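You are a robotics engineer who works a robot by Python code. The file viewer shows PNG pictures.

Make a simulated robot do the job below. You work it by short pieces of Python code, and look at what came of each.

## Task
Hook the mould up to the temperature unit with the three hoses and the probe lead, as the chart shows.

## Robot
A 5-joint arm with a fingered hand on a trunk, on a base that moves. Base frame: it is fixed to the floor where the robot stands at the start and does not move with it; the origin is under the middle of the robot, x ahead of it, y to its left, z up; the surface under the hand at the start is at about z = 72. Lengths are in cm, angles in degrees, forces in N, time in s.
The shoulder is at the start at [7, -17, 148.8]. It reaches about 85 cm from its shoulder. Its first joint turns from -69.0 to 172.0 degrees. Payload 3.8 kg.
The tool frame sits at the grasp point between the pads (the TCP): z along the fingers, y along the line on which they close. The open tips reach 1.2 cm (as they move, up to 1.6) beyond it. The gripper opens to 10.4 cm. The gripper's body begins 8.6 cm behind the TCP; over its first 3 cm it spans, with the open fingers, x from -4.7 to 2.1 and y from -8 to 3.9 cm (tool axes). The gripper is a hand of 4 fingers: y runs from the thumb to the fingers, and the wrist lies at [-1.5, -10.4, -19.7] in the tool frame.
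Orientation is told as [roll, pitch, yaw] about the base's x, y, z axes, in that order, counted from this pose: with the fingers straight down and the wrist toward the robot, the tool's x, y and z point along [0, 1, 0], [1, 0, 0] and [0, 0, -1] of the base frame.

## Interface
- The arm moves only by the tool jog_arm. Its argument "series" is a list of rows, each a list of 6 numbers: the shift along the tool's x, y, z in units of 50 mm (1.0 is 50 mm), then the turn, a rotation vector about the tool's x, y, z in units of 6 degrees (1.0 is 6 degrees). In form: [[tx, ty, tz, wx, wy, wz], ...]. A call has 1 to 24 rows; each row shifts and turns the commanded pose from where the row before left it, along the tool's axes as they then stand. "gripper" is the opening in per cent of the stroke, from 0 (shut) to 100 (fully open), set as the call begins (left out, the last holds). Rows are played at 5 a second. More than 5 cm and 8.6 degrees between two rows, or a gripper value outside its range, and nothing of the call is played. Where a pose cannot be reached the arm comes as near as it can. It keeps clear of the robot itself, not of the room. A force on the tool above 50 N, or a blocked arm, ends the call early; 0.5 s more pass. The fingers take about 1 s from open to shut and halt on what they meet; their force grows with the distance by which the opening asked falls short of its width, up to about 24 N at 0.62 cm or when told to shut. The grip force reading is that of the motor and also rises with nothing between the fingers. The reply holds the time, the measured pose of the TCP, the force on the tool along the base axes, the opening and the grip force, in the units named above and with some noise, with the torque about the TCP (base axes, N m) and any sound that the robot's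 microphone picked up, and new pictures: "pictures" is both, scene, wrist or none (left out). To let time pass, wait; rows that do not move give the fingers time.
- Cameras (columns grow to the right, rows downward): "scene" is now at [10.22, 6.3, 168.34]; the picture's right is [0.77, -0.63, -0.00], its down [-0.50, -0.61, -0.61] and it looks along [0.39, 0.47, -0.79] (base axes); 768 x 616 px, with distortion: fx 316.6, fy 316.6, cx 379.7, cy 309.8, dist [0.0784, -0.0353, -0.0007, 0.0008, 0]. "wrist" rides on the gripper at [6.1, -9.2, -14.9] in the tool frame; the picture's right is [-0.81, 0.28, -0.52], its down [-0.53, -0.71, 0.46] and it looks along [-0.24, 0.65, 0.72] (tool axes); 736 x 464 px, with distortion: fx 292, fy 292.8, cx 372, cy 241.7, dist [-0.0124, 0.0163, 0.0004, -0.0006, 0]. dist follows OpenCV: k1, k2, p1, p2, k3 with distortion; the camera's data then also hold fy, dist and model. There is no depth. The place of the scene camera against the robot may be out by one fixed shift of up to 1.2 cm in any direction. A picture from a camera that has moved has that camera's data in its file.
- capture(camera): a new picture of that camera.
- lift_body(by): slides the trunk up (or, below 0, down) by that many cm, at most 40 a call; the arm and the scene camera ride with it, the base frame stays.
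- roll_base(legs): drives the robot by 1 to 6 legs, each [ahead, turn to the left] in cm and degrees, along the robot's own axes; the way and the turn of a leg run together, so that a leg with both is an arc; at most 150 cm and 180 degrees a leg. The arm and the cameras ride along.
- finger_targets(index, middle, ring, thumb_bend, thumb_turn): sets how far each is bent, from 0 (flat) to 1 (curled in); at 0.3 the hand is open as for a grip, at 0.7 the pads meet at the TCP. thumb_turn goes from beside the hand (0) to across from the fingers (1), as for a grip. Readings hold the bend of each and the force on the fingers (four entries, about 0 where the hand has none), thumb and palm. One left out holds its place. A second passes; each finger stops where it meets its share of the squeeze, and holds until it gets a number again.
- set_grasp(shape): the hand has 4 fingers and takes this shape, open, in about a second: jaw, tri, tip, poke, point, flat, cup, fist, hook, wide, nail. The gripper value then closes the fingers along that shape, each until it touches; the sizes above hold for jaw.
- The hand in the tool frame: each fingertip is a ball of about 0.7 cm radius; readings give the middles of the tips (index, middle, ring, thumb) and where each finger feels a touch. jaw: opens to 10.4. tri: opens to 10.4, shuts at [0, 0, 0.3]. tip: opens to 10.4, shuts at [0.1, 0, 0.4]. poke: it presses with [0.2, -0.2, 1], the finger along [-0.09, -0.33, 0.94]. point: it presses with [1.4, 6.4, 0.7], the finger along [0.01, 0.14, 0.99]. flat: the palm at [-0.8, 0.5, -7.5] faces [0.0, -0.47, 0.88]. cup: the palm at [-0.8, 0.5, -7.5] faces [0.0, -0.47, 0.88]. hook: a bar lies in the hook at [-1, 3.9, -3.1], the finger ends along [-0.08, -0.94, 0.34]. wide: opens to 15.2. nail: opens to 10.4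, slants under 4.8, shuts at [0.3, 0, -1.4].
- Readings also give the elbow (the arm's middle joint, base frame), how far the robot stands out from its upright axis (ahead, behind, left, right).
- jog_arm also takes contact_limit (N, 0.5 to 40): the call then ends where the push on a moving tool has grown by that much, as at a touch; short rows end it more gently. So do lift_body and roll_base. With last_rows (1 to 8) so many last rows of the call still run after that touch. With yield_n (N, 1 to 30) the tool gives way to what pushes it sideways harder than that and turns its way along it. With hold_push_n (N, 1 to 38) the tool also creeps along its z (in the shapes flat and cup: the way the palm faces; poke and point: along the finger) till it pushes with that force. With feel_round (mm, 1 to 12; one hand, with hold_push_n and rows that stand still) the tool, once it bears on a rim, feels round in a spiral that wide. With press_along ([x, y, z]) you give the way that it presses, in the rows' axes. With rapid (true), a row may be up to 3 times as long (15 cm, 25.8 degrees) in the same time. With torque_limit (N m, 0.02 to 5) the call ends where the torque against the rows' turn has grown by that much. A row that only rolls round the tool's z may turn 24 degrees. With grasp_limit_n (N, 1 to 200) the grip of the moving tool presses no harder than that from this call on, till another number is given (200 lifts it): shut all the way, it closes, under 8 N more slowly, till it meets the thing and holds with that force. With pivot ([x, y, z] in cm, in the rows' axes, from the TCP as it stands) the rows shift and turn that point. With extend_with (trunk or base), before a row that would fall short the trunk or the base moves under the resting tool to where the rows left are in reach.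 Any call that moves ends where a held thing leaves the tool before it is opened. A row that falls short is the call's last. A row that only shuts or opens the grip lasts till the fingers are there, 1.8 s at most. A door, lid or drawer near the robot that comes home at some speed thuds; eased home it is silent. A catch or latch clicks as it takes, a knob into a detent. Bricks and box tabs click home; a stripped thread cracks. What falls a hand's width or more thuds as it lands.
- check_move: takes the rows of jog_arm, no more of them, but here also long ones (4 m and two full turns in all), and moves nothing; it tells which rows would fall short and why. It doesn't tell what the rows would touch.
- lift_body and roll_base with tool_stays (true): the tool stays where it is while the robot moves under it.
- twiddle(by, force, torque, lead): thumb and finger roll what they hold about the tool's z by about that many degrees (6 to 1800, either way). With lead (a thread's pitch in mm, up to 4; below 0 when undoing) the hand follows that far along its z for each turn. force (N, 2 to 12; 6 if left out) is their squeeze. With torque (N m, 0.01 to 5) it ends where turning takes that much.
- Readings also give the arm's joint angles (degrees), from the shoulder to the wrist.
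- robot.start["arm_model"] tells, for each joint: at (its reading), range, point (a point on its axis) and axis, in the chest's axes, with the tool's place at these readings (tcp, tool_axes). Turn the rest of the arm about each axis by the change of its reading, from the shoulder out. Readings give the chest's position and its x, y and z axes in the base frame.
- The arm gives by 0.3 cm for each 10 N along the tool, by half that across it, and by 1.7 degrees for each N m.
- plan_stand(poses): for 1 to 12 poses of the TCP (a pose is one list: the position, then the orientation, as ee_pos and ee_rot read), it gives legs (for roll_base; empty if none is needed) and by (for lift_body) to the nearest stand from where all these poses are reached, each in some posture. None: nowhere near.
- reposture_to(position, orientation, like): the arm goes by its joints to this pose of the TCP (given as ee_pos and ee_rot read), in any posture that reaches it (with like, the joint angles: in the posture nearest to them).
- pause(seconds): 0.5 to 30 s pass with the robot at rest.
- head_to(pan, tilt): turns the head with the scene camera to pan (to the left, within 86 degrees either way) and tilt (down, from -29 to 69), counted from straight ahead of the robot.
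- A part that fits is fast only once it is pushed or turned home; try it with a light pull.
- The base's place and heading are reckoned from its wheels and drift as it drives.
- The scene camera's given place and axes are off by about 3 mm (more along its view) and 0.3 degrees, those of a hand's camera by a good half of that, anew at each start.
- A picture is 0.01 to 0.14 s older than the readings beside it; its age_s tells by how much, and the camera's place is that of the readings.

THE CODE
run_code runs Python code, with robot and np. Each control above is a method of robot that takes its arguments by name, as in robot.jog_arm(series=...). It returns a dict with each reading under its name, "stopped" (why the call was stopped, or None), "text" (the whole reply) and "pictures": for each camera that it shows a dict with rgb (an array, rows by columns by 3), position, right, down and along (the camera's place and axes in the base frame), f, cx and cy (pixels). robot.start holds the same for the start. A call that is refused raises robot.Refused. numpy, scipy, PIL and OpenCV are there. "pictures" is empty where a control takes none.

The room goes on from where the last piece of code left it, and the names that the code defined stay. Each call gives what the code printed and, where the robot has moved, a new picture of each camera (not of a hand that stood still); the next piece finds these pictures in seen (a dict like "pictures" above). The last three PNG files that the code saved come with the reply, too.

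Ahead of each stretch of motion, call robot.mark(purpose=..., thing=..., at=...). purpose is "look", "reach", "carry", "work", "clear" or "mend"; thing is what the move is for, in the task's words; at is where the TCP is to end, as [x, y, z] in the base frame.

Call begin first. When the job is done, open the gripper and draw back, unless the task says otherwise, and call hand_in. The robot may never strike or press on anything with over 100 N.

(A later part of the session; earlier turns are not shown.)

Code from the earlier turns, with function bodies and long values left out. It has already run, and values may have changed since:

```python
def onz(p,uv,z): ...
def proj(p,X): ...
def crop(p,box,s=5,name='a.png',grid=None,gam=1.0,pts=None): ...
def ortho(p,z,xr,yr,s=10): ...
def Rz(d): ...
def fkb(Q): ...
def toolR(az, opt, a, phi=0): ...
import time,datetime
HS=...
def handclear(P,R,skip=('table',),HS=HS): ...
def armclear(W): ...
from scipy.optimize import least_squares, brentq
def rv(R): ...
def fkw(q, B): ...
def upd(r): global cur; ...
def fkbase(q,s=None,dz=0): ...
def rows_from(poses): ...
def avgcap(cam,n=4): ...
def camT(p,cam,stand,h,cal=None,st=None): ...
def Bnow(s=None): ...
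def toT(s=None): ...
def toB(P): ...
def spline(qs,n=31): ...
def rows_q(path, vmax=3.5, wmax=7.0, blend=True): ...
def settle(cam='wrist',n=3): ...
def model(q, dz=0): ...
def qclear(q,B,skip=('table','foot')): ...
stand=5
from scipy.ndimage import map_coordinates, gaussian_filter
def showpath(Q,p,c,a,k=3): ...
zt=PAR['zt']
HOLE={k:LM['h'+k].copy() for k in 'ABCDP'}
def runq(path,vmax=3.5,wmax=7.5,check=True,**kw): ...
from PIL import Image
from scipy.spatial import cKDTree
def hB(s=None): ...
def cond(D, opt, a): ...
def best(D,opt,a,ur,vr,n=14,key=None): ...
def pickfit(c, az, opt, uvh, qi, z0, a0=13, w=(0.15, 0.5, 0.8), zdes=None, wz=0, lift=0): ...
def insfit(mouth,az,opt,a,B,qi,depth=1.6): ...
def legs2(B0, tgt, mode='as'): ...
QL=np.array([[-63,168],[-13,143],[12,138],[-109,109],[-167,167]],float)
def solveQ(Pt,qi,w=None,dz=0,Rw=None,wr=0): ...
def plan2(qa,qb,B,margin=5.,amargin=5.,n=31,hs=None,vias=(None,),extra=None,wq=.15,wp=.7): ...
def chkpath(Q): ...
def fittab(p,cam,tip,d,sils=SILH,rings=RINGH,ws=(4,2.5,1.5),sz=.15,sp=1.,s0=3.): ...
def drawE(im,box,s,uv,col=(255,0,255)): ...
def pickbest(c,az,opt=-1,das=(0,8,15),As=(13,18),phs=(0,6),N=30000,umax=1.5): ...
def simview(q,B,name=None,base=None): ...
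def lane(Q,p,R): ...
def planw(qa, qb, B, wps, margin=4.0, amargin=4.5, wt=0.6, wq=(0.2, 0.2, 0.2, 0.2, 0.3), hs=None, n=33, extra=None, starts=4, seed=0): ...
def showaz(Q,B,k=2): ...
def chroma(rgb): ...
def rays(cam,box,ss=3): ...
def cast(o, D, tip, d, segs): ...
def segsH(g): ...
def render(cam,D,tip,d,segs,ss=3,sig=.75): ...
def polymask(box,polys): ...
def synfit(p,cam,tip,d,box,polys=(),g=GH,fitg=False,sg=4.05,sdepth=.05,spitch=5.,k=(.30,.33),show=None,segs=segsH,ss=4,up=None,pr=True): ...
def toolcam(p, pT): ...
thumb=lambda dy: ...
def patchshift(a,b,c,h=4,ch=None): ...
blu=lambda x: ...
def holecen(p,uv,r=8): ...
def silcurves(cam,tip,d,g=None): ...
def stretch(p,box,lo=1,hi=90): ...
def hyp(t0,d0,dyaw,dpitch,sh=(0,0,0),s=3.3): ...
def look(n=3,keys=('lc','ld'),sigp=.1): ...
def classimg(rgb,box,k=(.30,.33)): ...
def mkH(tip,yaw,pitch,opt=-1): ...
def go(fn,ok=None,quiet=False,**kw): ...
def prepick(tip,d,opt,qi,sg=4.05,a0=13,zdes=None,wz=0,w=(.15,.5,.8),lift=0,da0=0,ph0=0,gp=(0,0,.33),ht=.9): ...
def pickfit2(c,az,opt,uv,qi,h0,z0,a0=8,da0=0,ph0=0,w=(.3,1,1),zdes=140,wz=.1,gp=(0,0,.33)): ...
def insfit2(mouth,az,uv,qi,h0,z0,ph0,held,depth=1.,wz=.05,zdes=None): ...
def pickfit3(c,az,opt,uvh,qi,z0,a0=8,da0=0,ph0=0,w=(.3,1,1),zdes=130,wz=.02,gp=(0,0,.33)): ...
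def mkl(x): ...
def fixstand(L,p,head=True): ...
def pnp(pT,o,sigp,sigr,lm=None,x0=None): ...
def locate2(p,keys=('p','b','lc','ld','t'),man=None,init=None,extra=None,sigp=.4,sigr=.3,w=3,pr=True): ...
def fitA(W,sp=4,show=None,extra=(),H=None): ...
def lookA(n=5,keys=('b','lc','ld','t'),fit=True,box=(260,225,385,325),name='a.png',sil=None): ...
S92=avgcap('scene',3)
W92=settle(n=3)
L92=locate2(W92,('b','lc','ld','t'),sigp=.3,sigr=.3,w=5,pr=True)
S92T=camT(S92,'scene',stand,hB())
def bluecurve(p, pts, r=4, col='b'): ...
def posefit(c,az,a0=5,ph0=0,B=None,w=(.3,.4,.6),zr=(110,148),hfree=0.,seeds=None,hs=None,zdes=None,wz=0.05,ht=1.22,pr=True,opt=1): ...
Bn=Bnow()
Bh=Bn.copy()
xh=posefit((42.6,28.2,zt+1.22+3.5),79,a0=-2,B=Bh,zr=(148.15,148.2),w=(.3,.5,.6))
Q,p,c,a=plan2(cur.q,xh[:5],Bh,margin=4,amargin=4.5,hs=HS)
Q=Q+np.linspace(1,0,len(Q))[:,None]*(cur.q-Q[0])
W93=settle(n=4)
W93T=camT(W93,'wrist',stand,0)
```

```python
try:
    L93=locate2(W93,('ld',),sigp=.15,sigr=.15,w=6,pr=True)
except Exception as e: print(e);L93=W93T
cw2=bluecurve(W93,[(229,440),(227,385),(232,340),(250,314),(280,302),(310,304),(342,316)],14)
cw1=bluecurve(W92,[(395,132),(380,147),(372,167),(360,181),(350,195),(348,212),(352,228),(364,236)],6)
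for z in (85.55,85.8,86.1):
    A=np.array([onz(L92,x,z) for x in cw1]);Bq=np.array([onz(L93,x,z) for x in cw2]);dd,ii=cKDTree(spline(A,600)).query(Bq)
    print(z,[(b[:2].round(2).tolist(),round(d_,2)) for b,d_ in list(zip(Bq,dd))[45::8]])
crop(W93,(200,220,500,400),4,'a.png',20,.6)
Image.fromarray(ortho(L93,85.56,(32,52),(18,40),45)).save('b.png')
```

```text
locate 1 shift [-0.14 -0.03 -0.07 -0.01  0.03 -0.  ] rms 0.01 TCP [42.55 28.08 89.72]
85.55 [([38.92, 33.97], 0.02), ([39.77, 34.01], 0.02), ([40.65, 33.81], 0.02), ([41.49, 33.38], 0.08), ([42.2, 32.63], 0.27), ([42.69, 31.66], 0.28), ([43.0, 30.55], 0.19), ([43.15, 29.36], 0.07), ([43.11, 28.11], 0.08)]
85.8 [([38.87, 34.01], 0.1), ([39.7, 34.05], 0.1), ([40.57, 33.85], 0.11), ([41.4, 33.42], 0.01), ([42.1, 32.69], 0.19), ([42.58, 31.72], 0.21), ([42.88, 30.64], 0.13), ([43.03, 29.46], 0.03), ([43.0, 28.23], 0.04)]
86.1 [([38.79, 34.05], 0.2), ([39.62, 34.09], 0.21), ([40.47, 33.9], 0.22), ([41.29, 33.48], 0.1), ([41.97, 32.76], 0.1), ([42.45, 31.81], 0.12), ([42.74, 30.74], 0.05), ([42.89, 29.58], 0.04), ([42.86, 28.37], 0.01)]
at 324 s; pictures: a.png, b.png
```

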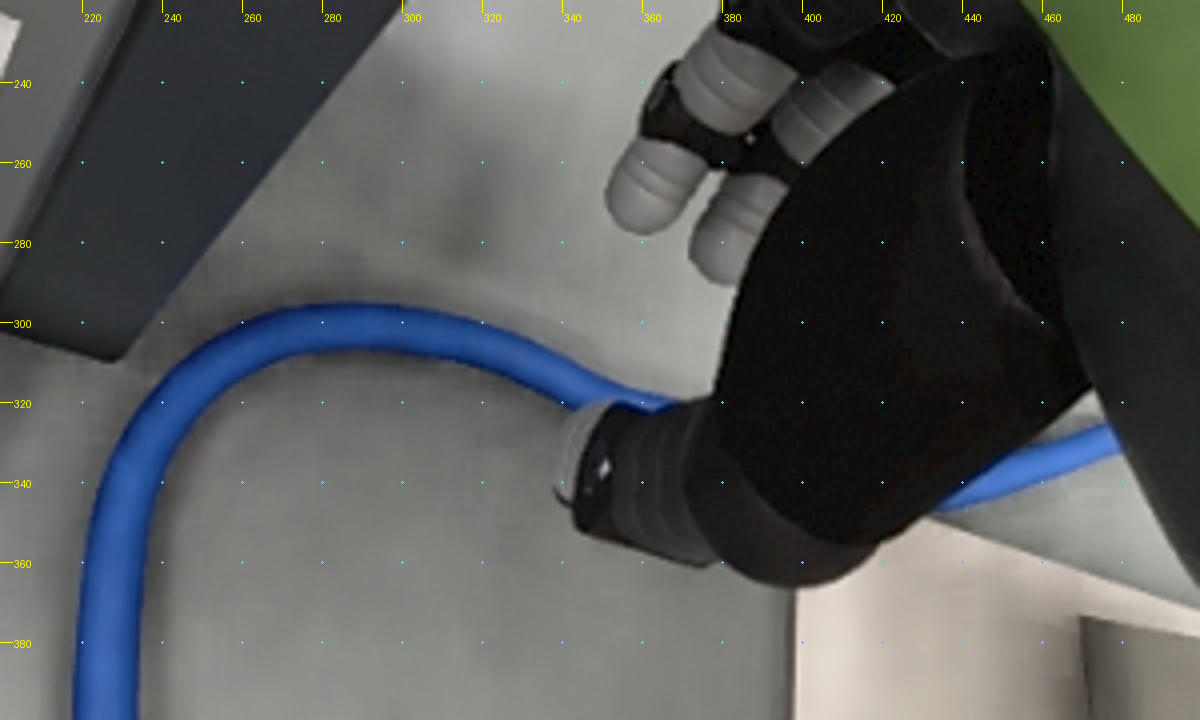

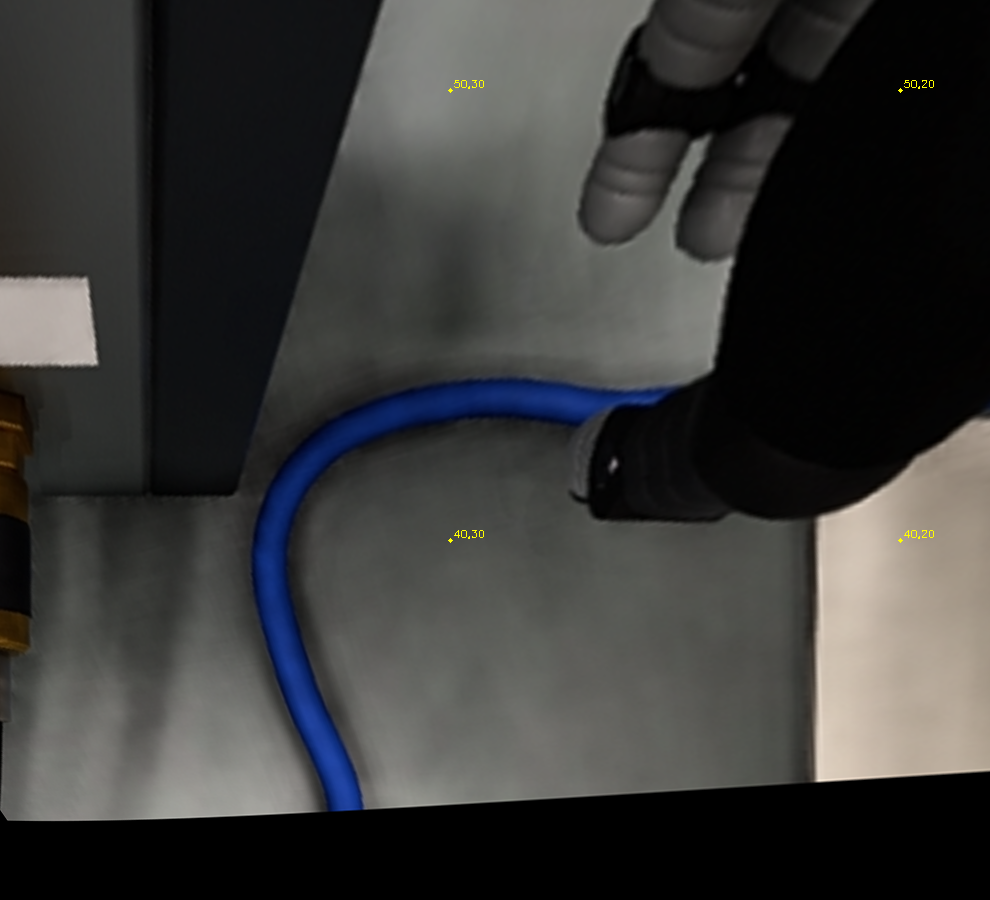

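```python
Pn,Rn=toT()
Rw=toolR(82,1,-3,-1)
qa_=solveQ(np.array([42.95,28.3,zt+1.22+1.2]),cur.q,Rw=Rw,wr=1.);qb_=solveQ(np.array([42.95,28.3,zt+1.22-.25]),qa_,Rw=Rw,wr=1.)
for q in (qa_,qb_): P_,R_=model(q);print(q.round(1),P_.round(2),np.degrees(rv(R_@Rw.T)).round(1),qclear(q,Bnow()),[(P_+R_@t)[2].round(2) for t in np.array(cur.r['fingertips'])[[0,1,3]]])
r=go('jog_arm',series=rows_from([fkbase(q) for q in (cur.q,(cur.q+qa_)/2,qa_)]),quiet=True)
r=go('jog_arm',series=rows_from([fkbase(q) for q in np.linspace(qa_,qb_,6)]),contact_limit=3,ok='')
print(toT()[0]);W94=settle(n=3)
```

```text
[ -9.6  38.8  67.7 -47.8  75.5] [42.94 28.3  87.54] [-0.3 -0.8 -0.6] (3.1, 3.0) [87.18, 87.21, 87.14]
[ -7.6  37.4  63.1 -44.5  73.6] [42.95 28.3  86.09] [-0.   0.  -0.1] (2.9, 2.4) [85.7, 85.72, 85.72]
[jog_arm] stopped stopped in row 5: the force on the tool changed by as much as was asked; the commanded pose now lies on the row's line, as far along as the tool got; time_s 327.2; ee_pos [35.47, 36.43, 86.2]; ee_rot [-2.7, -1.2, 4.8]; force [0.0, 0.2, 0.6]; torque [0.01, 0.07, -0.05]
finger_gap 2.97; gripper_force 0.1; finger forces [0.1, 0.0, 0.1, 0.1, 2.1, 0.0]
fingertips [[0.91, 2.2, 0.37], [-0.93, 2.04, 0.45], [-2.56, -0.73, -5.53], [0.04, -2.19, 0.34]]
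joint angles [-8.1, 37.7, 0.0, 63.9, 0.0, -44.7, 74.0]; chest position [-29.1, 23.93, 148.03]; 
  >> touch: [-, -, -, [0.3, -2.57, 1.12]]
  >> joints allow a turn about the tool's z of: [0.0, 0.0]
  >> stopped in row 5: the force on the tool changed by as much as was asked; the commanded pose now lies on the row's line, as far along as the tool got
[42.97 28.31 86.2 ]
at 327 s; pictures: scene, wrist
```

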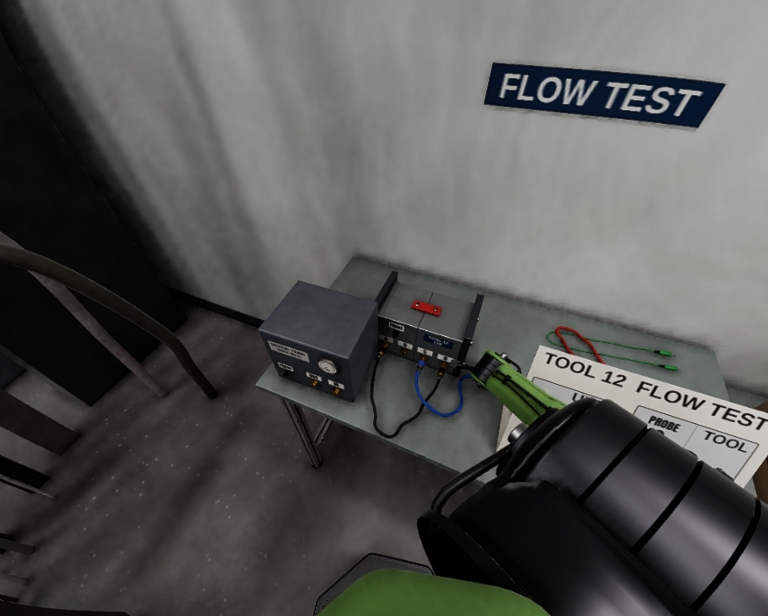

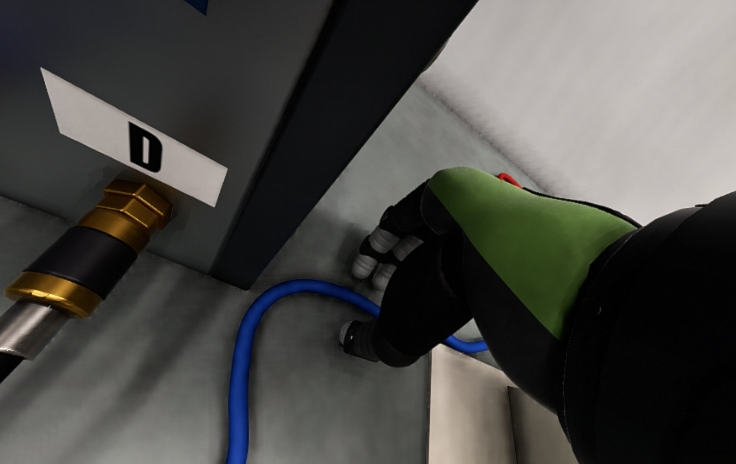

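```python
r=go('jog_arm',series=[[0]*6]*8,gripper=0,grasp_limit_n=8)
W95=settle(n=3);crop(W95,(280,220,480,380),5,'a.png',20,.6)
```

```text
[jog_arm] stopped None; time_s 330.3; ee_pos [35.54, 36.51, 86.64]; ee_rot [-2.5, -1.2, 4.9]; force [1.5, 0.7, 6.7]; torque [0.05, 0.0, 0.01]
finger_gap 0.0; gripper_force 8.5; finger forces [0.1, 0.0, 0.0, 0.1, 0.1, 0.0]
fingertips [[0.88, -0.04, 0.27], [-0.91, 0.42, 0.47], [-2.47, -0.39, -6.62], [0.03, -1.14, 0.43]]
joint angles [-8.2, 37.9, 0.0, 64.2, 0.0, -44.9, 74.1]; chest position [-29.21, 24.01, 148.0]; 
  >> mean force: [0.37, -0.36, 5.62]
  >> joints allow a turn about the tool's z of: [0.0, 0.0]
at 330 s; pictures: scene, wrist, a.png
```

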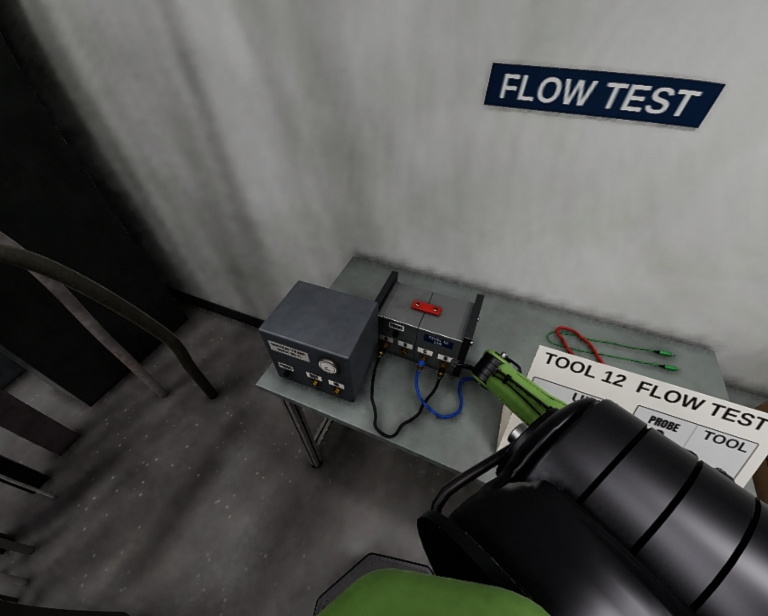

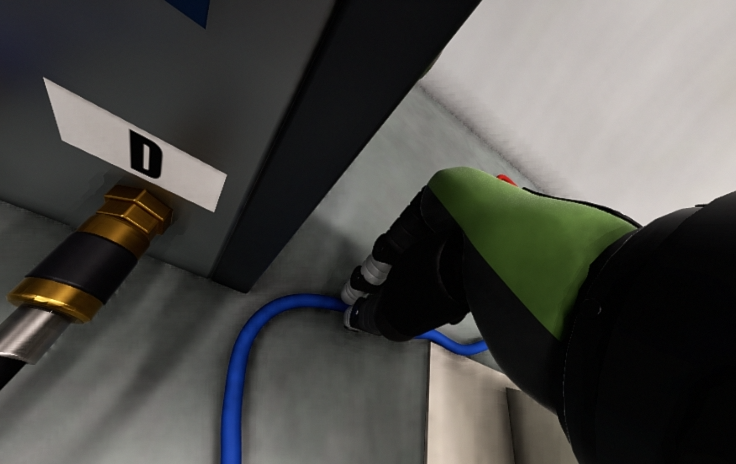

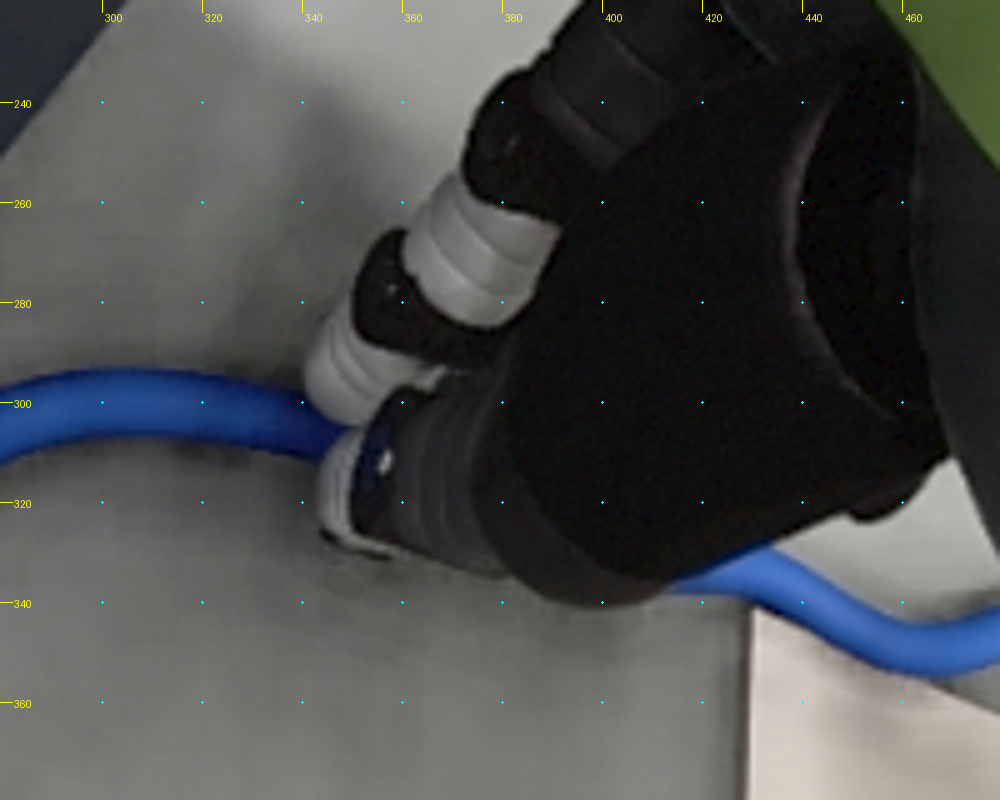

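```python
S95=avgcap('scene',6);S95T=camT(S95,'scene',stand,hB())
crop(S95,(365,340,490,445),9,'a.png',10,.7,pts=[proj(S95T,np.array(x)[None])[0] for x in [HOLE['C'],HOLE['D'],HOLE['A'],HOLE['B']]])
crop(W92,(300,230,520,464),5,'b.png',20,.7)
print([k for k in HOLE])
```

```text
['A', 'B', 'C', 'D', 'P']
at 330 s; pictures: a.png, b.png
```

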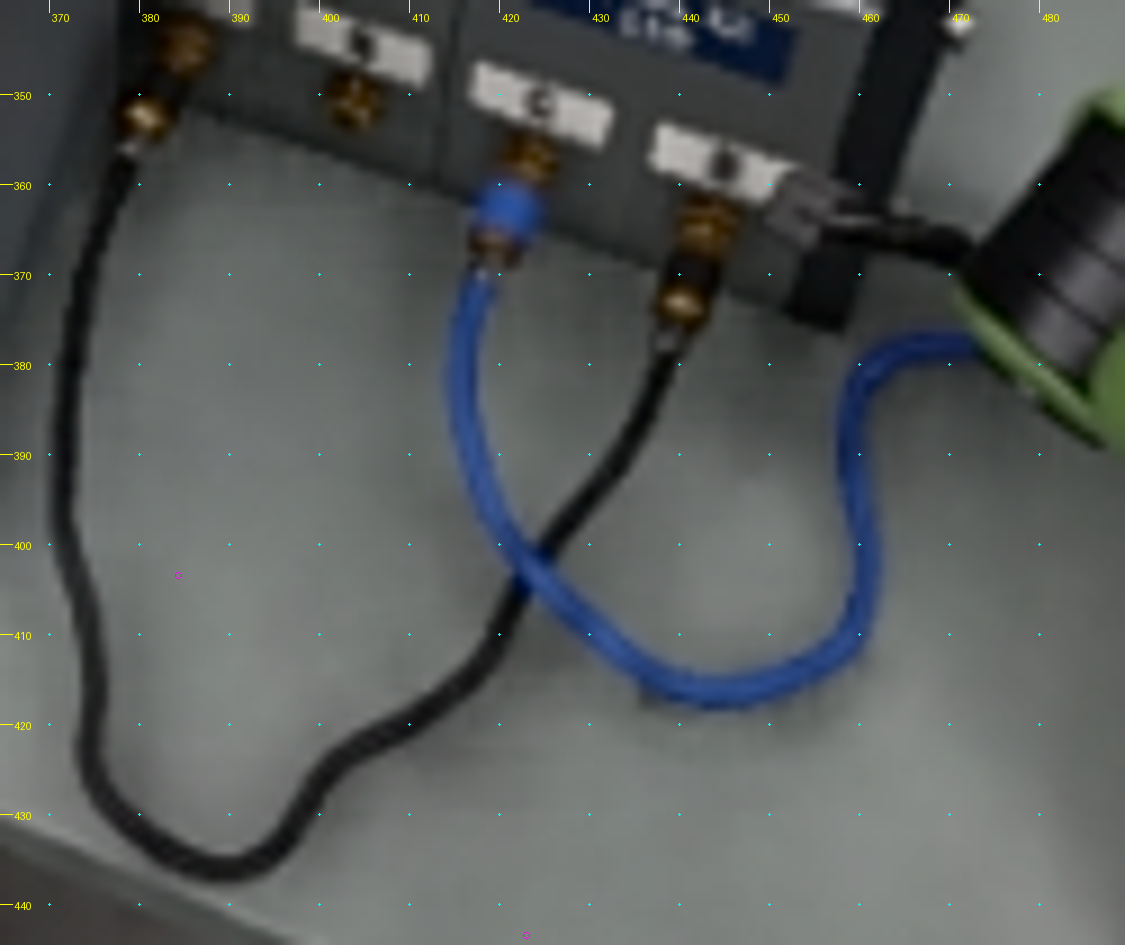

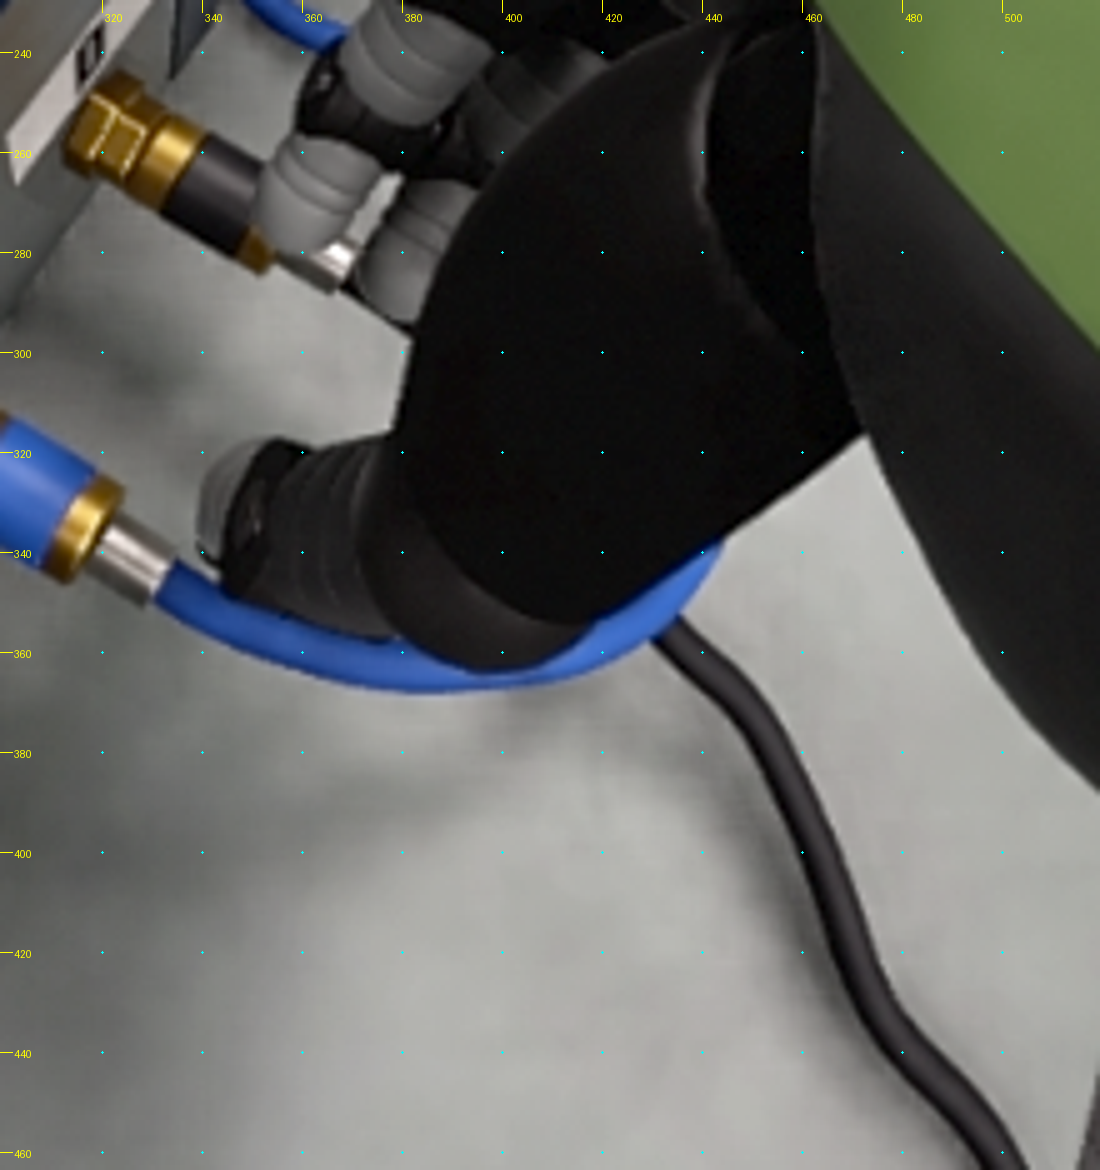

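```python
def tricurve(c1,p1,c2,p2,zs=np.arange(85.3,92,.05)):
    # for each pixel of c1 (cam p1) the height at which it projects on c2 (cam p2)
    T2=cKDTree(spline(c2,800));out=[]
    for x in c1:
        X=np.array([onz(p1,x,z) for z in zs]);dd,ii=T2.query(proj(p2,X));k=dd.argmin();out.append(np.r_[X[k],dd[k]])
    return np.array(out)
cs2=bluecurve(S95,[(418,372),(415.5,383),(418,394),(424,403),(433,412.5),(444,416.5),(455,414),(460.5,406),(459.5,393),(460,383),(468,378)],3.5)
cs92=bluecurve(S92,[(419,362),(417,372),(420,385),(426,393),(436,402),(447,406),(456,404)],3.5)
cw3=np.array([(334,346),(350,356),(368,362),(388,364),(405,362),(420,358),(432,349),(440,338.)])
print(tricurve(cw3,L92,cs92,S92T).round(2))
W95T=camT(W95,'wrist',stand,0)
cw5=bluecurve(W95,[(232,460),(233,410),(236,360),(250,325),(280,304),(320,301)],14)
print(tricurve(cw5[::12],W95T,cs2,S95T).round(2))
for z in (85.55,86.5,87.5): print(z,np.array([onz(S95T,x,z)[:2] for x in cs2[12:45:3]]).round(1).tolist())
```

```text
[[35.43 45.72 90.05  1.15]
 [34.01 45.83 91.25  0.01]
 [32.32 45.18 88.15  0.02]
 [30.91 44.6  89.15  0.01]
 [29.72 43.74 89.05  0.02]
 [28.73 42.82 89.05  0.03]
 [28.02 41.55 88.7   0.04]
 [27.63 40.21 88.25  0.03]]
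[[34.48 32.65 85.3   0.5 ]
 [35.08 34.42 92.    0.35]
 [35.61 34.47 91.25  0.03]
 [36.36 34.4  89.75  0.02]
 [37.39 34.32 88.    0.  ]
 [38.6  34.24 86.7   0.03]
 [39.78 34.   86.1   0.05]
 [40.87 33.38 85.9   0.04]
 [41.3  32.57 86.85  2.41]]
85.55 [[31.1, 43.8], [30.0, 42.6], [29.1, 41.2], [28.5, 39.8], [27.9, 38.4], [27.7, 36.9], [28.2, 35.4], [29.1, 34.1], [30.4, 33.0], [32.2, 32.5], [33.9, 32.7]]
86.5 [[30.6, 43.8], [29.5, 42.6], [28.6, 41.2], [28.0, 39.8], [27.5, 38.4], [27.2, 36.9], [27.7, 35.4], [28.7, 34.1], [29.9, 33.0], [31.7, 32.6], [33.4, 32.7]]
87.5 [[30.1, 43.7], [29.0, 42.5], [28.1, 41.2], [27.5, 39.8], [27.0, 38.4], [26.7, 37.0], [27.2, 35.5], [28.2, 34.2], [29.4, 33.1], [31.1, 32.7], [32.8, 32.8]]
at 330 s; pictures: none, as the robot has not moved
```

```python
Bh=Bnow();zz=(Bh[2]-.02,Bh[2]+.02)
for az in (90,80):
    posefit((26.9,37.3,86.4),az,a0=0,B=Bh,zr=zz)
print('free trunk');posefit((26.9,37.3,86.4),88,a0=0,wz=.01)
for c in ((28,35,100),(29,33,110),(28,33,117),(24,33,117),(20,33,115)):
    for az in (70,30,0): posefit(c,az,a0=0,B=Bh,zr=zz,w=(.2,.2,.1))
for c in ((32,31,108),(38,29,100),(44,28,94),(46,28,90)):
    for az in (40,15): posefit(c,az,a0=0,B=Bh,zr=zz,w=(.2,.2,.2))
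```

```text
c [26.9 37.3 86.4] az 90 -> q [-20.  27.  92. -57.  79.] trunk 147.9 h 57.6 az 84.2 a 6.4 phi 9.0 hand 0.2 arm 13.2 cost 34.4
c [26.9 37.3 86.4] az 80 -> q [-18.  27.  91. -63.  83.] trunk 147.9 h 57.6 az 77.2 a 5.1 phi 10.6 hand 0.5 arm 14.0 cost 30.5
free trunk
c [26.9 37.3 86.4] az 88 -> q [-23.  40. 127. -95.  90.] trunk 130.3 h 57.6 az 77.3 a 2.7 phi 0.3 hand 0.4 arm 13.0 cost 15.9
c [ 28  35 100] az 70 -> q [-22.  38. 118. -93.  93.] trunk 148.0 h 57.6 az 70.0 a 0.1 phi 1.9 hand 8.1 arm 19.4 cost 0.0
c [ 28  35 100] az 30 -> q [ -14.   33.  113. -109.  121.] trunk 148.0 h 57.6 az 34.6 a 6.7 phi 3.9 hand 8.8 arm 17.5 cost 1.4
c [ 28  35 100] az 0 -> q [ -15.   31.  114. -109.  150.] trunk 148.1 h 57.5 az 11.4 a 20.2 phi 10.6 hand 8.6 arm 17.5 cost 11.5
c [ 29  33 110] az 70 -> q [ -25.   51.  134. -109.  100.] trunk 148.0 h 57.6 az 69.7 a -0.4 phi -8.8 hand 9.9 arm 21.0 cost 0.4
c [ 29  33 110] az 30 -> q [ -27.   50.  135. -109.  132.] trunk 148.1 h 57.6 az 44.9 a 19.5 phi -3.9 hand 9.3 arm 21.7 cost 12.2
c [ 29  33 110] az 0 -> q [ -28.   48.  135. -109.  161.] trunk 148.1 h 57.5 az 23.0 a 34.9 phi 8.9 hand 9.2 arm 22.4 cost 35.5
c [ 28  33 117] az 70 -> q [ -24.   55.  141. -110.   62.] trunk 150.4 h 57.4 az 105.3 a -24.7 phi -6.5 hand 13.3 arm 21.9 cost 174.9
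c [ 28  33 117] az 30 -> q [ -30.   59.  142. -110.  109.] trunk 150.9 h 57.4 az 72.1 a 3.8 phi -12.7 hand 12.7 arm 23.5 cost 239.3
c [ 28  33 117] az 0 -> q [ -33.   55.  143. -110.  167.] trunk 151.0 h 57.5 az 28.5 a 39.1 phi 7.9 hand 12.1 arm 24.3 cost 279.1
c [ 24  33 117] az 70 -> q [ -22.   46.  143. -111.   34.] trunk 152.1 h 57.4 az 122.4 a -33.1 phi 7.8 hand 15.9 arm 23.3 cost 449.4
c [ 24  33 117] az 30 -> q [ -26.   50.  144. -111.   70.] trunk 152.4 h 57.4 az 98.7 a -17.0 phi -3.6 hand 15.5 arm 24.0 cost 548.7
c [ 24  33 117] az 0 -> q [ -34.   48.  145. -110.  167.] trunk 152.8 h 57.4 az 25.3 a 35.8 phi 14.1 hand 14.6 arm 26.5 cost 608.4
c [ 20  33 115] az 70 -> q [ -24.   39.  144. -111.   30.] trunk 152.7 h 57.4 az 123.5 a -29.0 phi 13.5 hand 17.7 arm 25.6 cost 542.6
c [ 20  33 115] az 30 -> q [ -27.   42.  144. -111.   61.] trunk 153.0 h 57.4 az 101.6 a -17.4 phi 4.2 hand 17.4 arm 25.8 cost 644.4
c [ 20  33 115] az 0 -> q [ -35.   39.  146. -110.  167.] trunk 153.4 h 57.4 az 18.8 a 30.8 phi 20.3 hand 16.7 arm 29.1 cost 709.8
c [ 32  31 108] az 40 -> q [ -24.   50.  126. -109.  121.] trunk 148.1 h 57.5 az 47.2 a 10.5 phi -9.0 hand 6.1 arm 20.1 cost 4.9
c [ 32  31 108] az 15 -> q [ -25.   49.  126. -109.  142.] trunk 148.1 h 57.5 az 31.8 a 23.3 phi -3.6 hand 5.8 arm 20.4 cost 16.8
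c [ 38  29 100] az 40 -> q [ -10.   42.   97. -102.  109.] trunk 148.0 h 57.6 az 40.0 a -0.1 phi -7.4 hand 3.0 arm 12.8 cost 1.1
c [ 38  29 100] az 15 -> q [  -5.   39.   92. -109.  125.] trunk 148.1 h 57.5 az 20.1 a 6.7 phi -7.1 hand 3.2 arm 12.9 cost 2.4
c [44 28 94] az 40 -> q [  0.  40.  72. -84. 103.] trunk 148.0 h 57.6 az 39.8 a -0.3 phi -4.1 hand 1.5 arm 5.8 cost 0.3
c [44 28 94] az 15 -> q [  4.  38.  67. -89. 122.] trunk 148.0 h 57.5 az 18.9 a 7.5 phi -3.2 hand 1.3 arm 5.2 cost 2.1
c [46 28 90] az 40 -> q [ -4.  39.  66. -62. 121.] trunk 148.1 h 57.5 az 36.1 a 17.5 phi 1.4 hand 0.9 arm 4.0 cost 9.7
c [46 28 90] az 15 -> q [ -1.  38.  63. -68. 130.] trunk 148.0 h 57.5 az 23.9 a 19.5 phi 3.3 hand 1.2 arm 3.0 cost 10.3
at 330 s; pictures: none, as the robot has not moved
```

```python
rng=np.random.default_rng(0);N=1500000
QS=rng.uniform(QL[:,0],QL[:,1],(N,5));QS[:,0]=rng.uniform(-63,90,N)
pS_,RS_,WS_=fkb(QS)
def around(c,B,r=2.5):
    Rh=Rz(B[3]);p=pS_@Rh.T+B[:3];ok=np.linalg.norm(p-c,axis=1)<r;R=Rh@RS_[ok]
    return QS[ok],p[ok],R
for c in ((28,33,118),(24,36,118),(34,31,118),(24,36,113)):
    Q_,p_,R_=around(np.array(c),Bh,2.)
    tilt=np.degrees(np.arccos(-R_[:,2,2]));azx=np.degrees(np.arctan2(R_[:,1,0],R_[:,0,0]));elx=np.degrees(np.arcsin(R_[:,2,0]));azz=np.degrees(np.arctan2(R_[:,1,2],R_[:,0,2]))
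    print(c,len(Q_))
    for i in np.argsort(tilt)[:10]: print('   ',Q_[i].round(0),'tilt %.0f toward %.0f; x az %.0f el %.0f'%(tilt[i],azz[i],azx[i],elx[i]))
```

```text
(28, 33, 118) 39
    [-55. 105.  76.  83.  59.] tilt 32 toward 171; x az -132 el 19
    [-58. 103.  73.  91.  43.] tilt 33 toward 160; x az -124 el 9
    [-54.  98.  72.  90.  50.] tilt 35 toward 156; x az -131 el 11
    [-54.  94.  72.  91.  31.] tilt 37 toward 134; x az -127 el -6
    [-52.  92.  75.  89.  44.] tilt 39 toward 143; x az -132 el 4
    [-52.  98.  70.  85. 100.] tilt 52 toward 177; x az -166 el 51
    [-40.  79.  66.  97.  29.] tilt 53 toward 113; x az -142 el -20
    [-47.  86.  72.  80. 105.] tilt 58 toward 163; x az -171 el 55
    [-32.  71.  65.  97.  72.] tilt 60 toward 135; x az -146 el 18
    [-50.  87.  74.  92. -13.] tilt 62 toward 103; x az -121 el -53
(24, 36, 118) 46
    [-59. 107.  78.  89.  16.] tilt 36 toward 141; x az -108 el -14
    [-53. 101.  80.  87.  43.] tilt 37 toward 153; x az -123 el 4
    [-54. 103.  79.  84.  63.] tilt 37 toward 173; x az -131 el 23
    [-50.  91.  82.  82.  42.] tilt 41 toward 139; x az -132 el 1
    [-60. 113.  79.  85.  76.] tilt 44 toward -161; x az -134 el 41
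    [-53. 102.  83.  79.  88.] tilt 49 toward -177; x az -147 el 45
    [-53. 101.  81.  78.  91.] tilt 49 toward -178; x az -153 el 46
    [-46.  86.  80.  87.  17.] tilt 52 toward 114; x az -131 el -28
    [-56. 105.  80.  75. 108.] tilt 55 toward -172; x az -177 el 55
    [-37.  71.  77.  83.  72.] tilt 59 toward 136; x az -149 el 23
(34, 31, 118) 55
    [ -41.   83.  138. -102.  107.] tilt 28 toward -28; x az 89 el -14
    [ -55.   96.  137. -104.  142.] tilt 29 toward -6; x az 83 el 1
    [-59. 107.  61.  89.  69.] tilt 30 toward -175; x az -145 el 26
    [-63. 107.  60.  99.   6.] tilt 33 toward 126; x az -107 el -21
    [-63. 104.  61.  97.   0.] tilt 35 toward 118; x az -107 el -26
    [-50.  97.  63.  81.  89.] tilt 36 toward 168; x az -167 el 34
    [-50.  96.  64.  79.  90.] tilt 37 toward 167; x az -169 el 35
    [-41.  82.  60.  88.  48.] tilt 38 toward 115; x az -151 el -3
    [-57. 101.  65.  77.  96.] tilt 40 toward -179; x az -177 el 40
    [-41.  85.  60.  93.  62.] tilt 41 toward 135; x az -148 el 11
(24, 36, 113) 42
    [-60. 100.  87.  70.   1.] tilt 37 toward 112; x az -111 el -29
    [-49.  83.  85.  69.  55.] tilt 39 toward 136; x az -149 el 12
    [-61. 107.  82.  60. 119.] tilt 54 toward -172; x az 153 el 49
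    [-52.  87.  82.  65. 106.] tilt 55 toward 164; x az 173 el 55
    [-34.  58.  71.  84.  38.] tilt 63 toward 104; x az -162 el -8
    [-41.  68.  82.  66.  99.] tilt 65 toward 143; x az -168 el 54
    [-61.  96.  84.  73. -48.] tilt 66 toward 101; x az -65 el -65
    [-35.  61.  75.  87.  28.] tilt 67 toward 103; x az -158 el -19
    [-61. 100.  89.  51. 150.] tilt 71 toward 170; x az 101 el 46
    [-52.  86.  82.  58. 140.] tilt 72 toward 157; x az 105 el 62
at 330 s; pictures: none, as the robot has not moved
```

```python
for az in (0,-20,-40):
    for c in ((26,31),(22,33),(30,29)): posefit(c,az,a0=8,ph0=-1,hfree=.01,w=(1,1,1),wz=.005)
print('pull path')
for tz in (148,140,134):
    print(tz);B_=Bh.copy();B_[2]=tz
    for c in ((26.9,37.0,86.4),(24,42,97),(14,45,99),(5,40,96),(2,35,92)): posefit(c,90,a0=0,B=B_,zr=(tz-.02,tz+.02),w=(.2,.2,.2))
```

```text
c [26 31] az 0 -> q [ -10.   25.   89. -109.  150.] trunk 143.9 h 59.9 az -0.0 a 8.0 phi -1.0 hand 4.7 arm 12.2 cost 0.0
c [22 33] az 0 -> q [ -14.   23.   91. -109.  156.] trunk 145.5 h 64.4 az -0.0 a 8.0 phi -1.0 hand 7.0 arm 10.8 cost 0.0
c [30 29] az 0 -> q [  -5.   27.   77. -101.  146.] trunk 146.3 h 58.3 az -0.0 a 8.0 phi -1.0 hand 3.2 arm 10.5 cost 0.0
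c [26 31] az -20 -> q [   3.   20.   69. -106.  160.] trunk 148.0 h 54.9 az -20.0 a 8.0 phi -1.0 hand 3.7 arm 10.8 cost 0.0
c [22 33] az -20 -> q [  -1.   17.   76. -109.  165.] trunk 148.1 h 57.3 az -19.8 a 8.1 phi -0.6 hand 6.3 arm 9.8 cost 0.2
c [30 29] az -20 -> q [   8.   22.   60. -102.  156.] trunk 148.0 h 53.2 az -20.0 a 8.0 phi -1.0 hand 2.1 arm 6.9 cost 0.0
c [26 31] az -40 -> q [  16.   14.   56. -109.  167.] trunk 147.2 h 45.1 az -38.8 a 5.8 phi -0.9 hand 3.4 arm 6.7 cost 3.4
c [22 33] az -40 -> q [  12.   10.   62. -109.  168.] trunk 148.4 h 44.5 az -37.5 a 2.9 phi 0.8 hand 5.1 arm 10.4 cost 22.1
c [30 29] az -40 -> q [  20.   17.   49. -103.  167.] trunk 147.4 h 44.7 az -40.2 a 8.5 phi 1.1 hand 1.0 arm 3.5 cost 4.5
pull path
148
c [26.9 37.  86.4] az 90 -> q [-19.  27.  91. -61.  85.] trunk 148.0 h 57.6 az 76.9 a 6.7 phi 10.4 hand 0.9 arm 13.6 cost 9.8
c [24 42 97] az 90 -> q [-19.  28. 115. -80.  70.] trunk 148.0 h 57.6 az 92.1 a 2.9 phi 7.5 hand 6.7 arm 17.9 cost 1.4
c [14 45 99] az 90 -> q [-21.  16. 126. -88.  64.] trunk 148.0 h 57.6 az 95.3 a 7.8 phi 16.3 hand 12.7 arm 20.4 cost 7.1
c [ 5 40 96] az 90 -> q [-37.  10. 130. -77.  63.] trunk 148.0 h 57.6 az 97.0 a 10.5 phi 22.8 hand 20.6 arm 26.9 cost 13.5
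c [ 2 35 92] az 90 -> q [-45.  10. 124. -65.  64.] trunk 148.0 h 57.6 az 96.7 a 10.0 phi 24.3 hand 19.7 arm 27.5 cost 14.7
140
c [26.9 37.  86.4] az 90 -> q [-24.  34. 110. -74.  91.] trunk 140.0 h 57.6 az 76.4 a 6.7 phi 6.4 hand 0.9 arm 13.9 cost 8.8
c [24 42 97] az 90 -> q [-17.  33. 129. -95.  72.] trunk 140.0 h 57.6 az 91.0 a 1.5 phi 3.5 hand 6.8 arm 17.5 cost 0.3
c [14 45 99] az 90 -> q [ -14.   17.  138. -109.   59.] trunk 140.2 h 57.5 az 96.1 a 3.6 phi 15.5 hand 12.3 arm 19.6 cost 6.7
c [ 5 40 96] az 90 -> q [-56.  27. 138. -40.  77.] trunk 140.3 h 57.5 az 112.3 a 33.2 phi 8.2 hand 20.8 arm 26.3 cost 34.6
c [ 2 35 92] az 90 -> q [-57.  18. 138. -56.  72.] trunk 140.2 h 57.5 az 102.4 a 20.2 phi 18.4 hand 19.4 arm 27.0 cost 18.7
134
c [26.9 37.  86.4] az 90 -> q [-25.  39. 121. -86.  93.] trunk 134.0 h 57.6 az 76.0 a 5.5 phi 2.7 hand 0.8 arm 13.6 cost 8.4
c [24 42 97] az 90 -> q [ -13.   35.  138. -108.   71.] trunk 134.0 h 57.6 az 90.1 a 0.2 phi 0.3 hand 6.9 arm 14.0 cost 0.0
c [14 45 99] az 90 -> q [-55.  98. 139. -37. 142.] trunk 135.6 h 57.4 az 122.2 a 31.0 phi 15.9 hand 12.1 arm 16.9 cost 88.3
c [ 5 40 96] az 90 -> q [-64.  76. 139. -22. 115.] trunk 135.1 h 57.4 az 134.9 a 42.0 phi 18.2 hand 18.0 arm 17.4 cost 105.1
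c [ 2 35 92] az 90 -> q [-66.  34. 140. -37.  79.] trunk 136.3 h 57.4 az 116.7 a 29.9 phi 13.2 hand 18.7 arm 24.2 cost 157.8
at 330 s; pictures: none, as the robot has not moved
```

```python
Bh=Bnow();zz=(Bh[2]-.02,Bh[2]+.02)
xh=posefit((27.0,36.9,90.6),85,a0=3,B=Bh,zr=zz,w=(.4,.4,.3))
q_up=solveQ(toT()[0]+np.array([-.2,.1,1.8]),cur.q,Rw=toT()[1],wr=1.)
Q,p,c,a=planw(q_up,xh[:5],Bh,[(40,29.5,90.2),(33,32.5,91.2)],margin=3,amargin=4,hs=HS,starts=1)
Q=np.vstack([np.linspace(cur.q,q_up,4)[:-1],Q]);showpath(Q[3:],p,c,a,4)
robot.mark(purpose='mend',thing='blue hose (take it where it floats)',at=toB([27,37,86.5]).round(1).tolist())
rows,qq=rows_q(Q,3.5,7.5);print(len(rows),robot.check_move(series=rows)['text'].split('\n')[0])
r=go('jog_arm',series=[[0]*6]+rows,gripper=32)
W96=settle(n=4);W96T=camT(W96,'wrist',stand,0);print(toT())
```

```text
c [27.  36.9 90.6] az 85 -> q [-23.  31. 102. -65.  81.] trunk 148.0 h 57.6 az 83.8 a 5.0 phi 7.2 hand 0.7 arm 15.3 cost 8.0
    [-11.  40.  70. -49.  76.] [42.7 28.4 88.2] hand 1.9 arm 3.1
    [-15.  41.  78. -52.  79.] [41.  29.1 89.5] hand 3.1 arm 4.4
    [-18.  41.  84. -56.  82.] [39.1 29.8 90.6] hand 3.0 arm 6.0
    [-21.  41.  89. -59.  85.] [36.9 30.4 91. ] hand 3.0 arm 7.7
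    [-22.  40.  93. -61.  85.] [34.6 31.4 91.2] hand 3.0 arm 9.4
    [-23.  38.  96. -62.  84.] [32.6 32.8 91.2] hand 3.9 arm 11.0
    [-23.  36.  98. -64.  83.] [30.7 34.  91. ] hand 3.3 arm 12.5
    [-23.  34. 100. -65.  82.] [28.7 35.3 90.8] hand 2.0 arm 13.9
    [-23.  31. 102. -65.  81.] [27.  36.9 90.6] hand 0.7 arm 15.3
7 every row is in reach
[jog_arm] stopped None; time_s 334.1; ee_pos [18.28, 41.18, 90.65]; ee_rot [5.0, 7.1, 6.5]; force [0.3, 0.6, -0.7]; torque [-0.01, 0.02, 0.0]
finger_gap 3.24; gripper_force 0.1; finger forces [0.0, 0.0, 0.0, 0.0, 0.1, 0.0]
fingertips [[0.91, 2.28, 0.39], [-0.8, 2.42, 0.4], [-2.51, -0.68, -5.47], [-0.01, -2.55, 0.31]]
joint angles [-22.6, 31.2, 0.0, 101.4, 0.0, -65.2, 81.5]; chest position [-29.25, 24.04, 148.16]; 
  >> joints allow a turn about the tool's z of: [10.0, 0.0]
(array([27.53, 36.7 , 90.59]), array([[ 0.12,  0.99, -0.11],
       [ 0.99, -0.11,  0.09],
       [ 0.08, -0.12, -0.99]]))
at 334 s; pictures: scene, wrist
```

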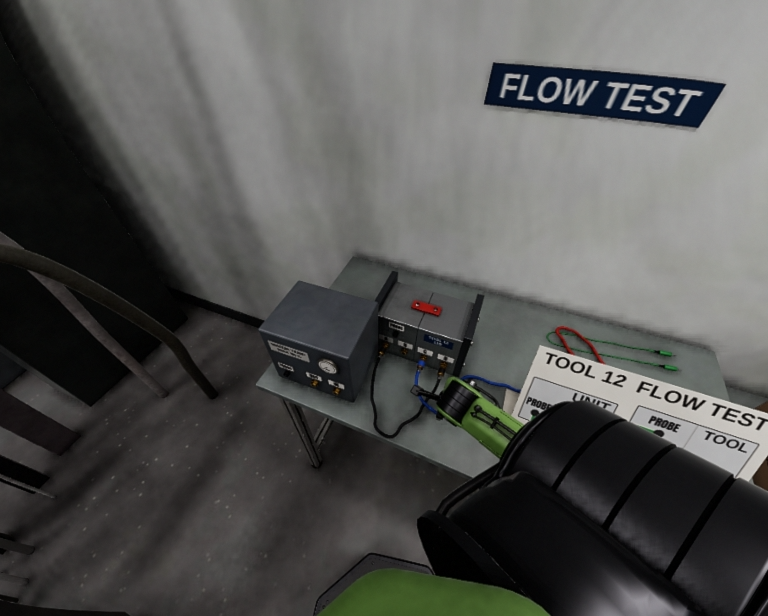

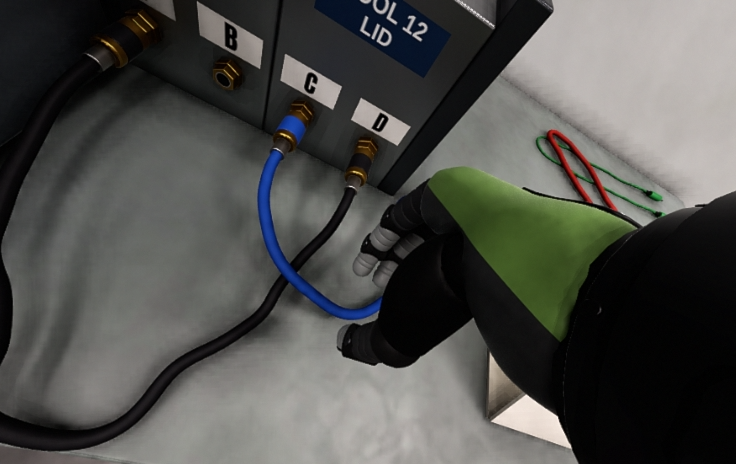

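```python
L96=locate2(W96,('b','lc','ld'),sigp=.3,sigr=.3,w=5,pr=True)
cw6=bluecurve(W96,[(275,158),(264,195),(268,235),(285,268),(312,296),(345,313),(375,307)],10)
T6=tricurve(cw6[::7],L96,cs2,S95T);print(T6.round(2))
cw3b=np.array([(388,364),(405,362),(420,358),(432,349),(440,338.)])
print(tricurve(cw3b,L92,cw6,L96).round(2))
# diameter in pixels along the hose -> distance
def hosewidth(p,c,col='b',r=12):
    rgb=p['rgb'].astype(float);ch=(rgb[...,2]-(rgb[...,0]+rgb[...,1])/2)/(rgb.mean(2)+20);t=np.gradient(c,axis=0);t/=np.linalg.norm(t,axis=1)[:,None];out=[]
    for x,tt in zip(c,t):
        n=np.array([-tt[1],tt[0]]);o=np.linspace(-r,r,241);X=x+o[:,None]*n;v=map_coordinates(ch,[X[:,1],X[:,0]],order=1);out.append((v>.35*v.max()).sum()*(o[1]-o[0]))
    return np.array(out)
print(hosewidth(W96,cw6)[::7].round(1))
```

```text
locate 12 shift [-0.39 -0.02  0.17  0.09  0.04 -0.12] rms 0.07 TCP [27.12 36.69 90.74]
[[37.32 46.23 86.85  0.12]
 [36.66 46.33 85.75  0.01]
 [35.53 46.09 85.3   0.03]
 [33.53 45.49 86.35  0.01]
 [32.83 45.   85.6   0.03]
 [31.66 44.32 85.85  0.02]
 [30.17 43.56 87.    0.01]
 [28.73 42.79 88.5   0.01]
 [27.54 42.04 90.    0.01]
 [27.6  41.25 88.65  0.02]
 [27.5  40.35 88.    0.02]
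 [27.55 39.31 86.95  0.03]
 [27.32 38.3  86.7   0.01]
 [27.15 37.26 86.6   0.03]
 [27.17 36.29 86.9   0.04]
 [27.69 35.24 86.75  0.02]]
[[30.96 44.64 89.45  0.04]
 [29.68 43.71 88.85  0.02]
 [28.63 42.74 88.65  0.07]
 [27.89 41.43 88.2   0.06]
 [27.49 40.06 87.75  0.17]]
[12.6 12.5 12.5 12.5 12.7 12.8 13.  12.7 12.7 14.5 12.9 12.  11.9 11.6 11.4 11. ]
at 334 s; pictures: none, as the robot has not moved
```

```python
Rw=toolR(85,1,3,5)
qa_=solveQ(np.array([27.35,38.0,89.9]),cur.q,Rw=Rw,wr=1.)
P_,R_=model(qa_);print(qa_.round(1),P_.round(2),R_.round(2),[(R_@t)[2].round(2) for t in np.array([[.9,2.0,.4],[-.9,2.0,.42],[0,-2.15,.3]])])
robot.mark(purpose='reach',thing='blue hose',at=toB([27.35,38,86.4]).round(1).tolist())
r=go('jog_arm',series=rows_from([fkbase(q) for q in (cur.q,(cur.q+qa_)/2,qa_)]),gripper=26,quiet=True)
Wt=settle(n=1);print(toT()[0])
r=go('lift_body',by=-3.45,contact_limit=3,ok='force')
W97=settle(n=3);L97=locate2(W97,('b','lc','ld'),sigp=.3,sigr=.3,w=5,pr=True)
```

```text
[-19.7  29.2  98.5 -64.6  77.2] [27.35 37.99 89.91] [[ 0.09  0.99 -0.13]
 [ 0.99 -0.08  0.08]
 [ 0.07 -0.13 -0.99]] [-0.6, -0.74, -0.01]
[27.53 38.07 89.82]
[lift_body] stopped None; time_s 337.9; ee_pos [18.05, 42.6, 86.58]; ee_rot [4.6, 7.8, 8.2]; force [-0.3, 0.0, 1.1]; torque [-0.01, -0.03, -0.01]
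finger_gap 2.72; gripper_force 0.1; finger forces [1.1, 0.7, 0.0, 0.1, 0.0, 0.1]
fingertips [[0.8, 2.0, 0.48], [-0.86, 1.98, 0.27], [-2.51, -0.68, -5.47], [-0.02, -2.12, 0.29]]
joint angles [-19.6, 29.2, 0.0, 98.5, 0.0, -64.4, 77.4]; chest position [-29.18, 23.88, 144.63]; 
  >> touch: [[0.46, 2.25, 1.16], [-1.31, 1.81, 1.03], -, -]
locate 9 shift [-0.22 -0.02 -0.05  0.04  0.12 -0.17] rms 0.09 TCP [27.28 38.09 86.52]
at 338 s; pictures: scene, wrist
```

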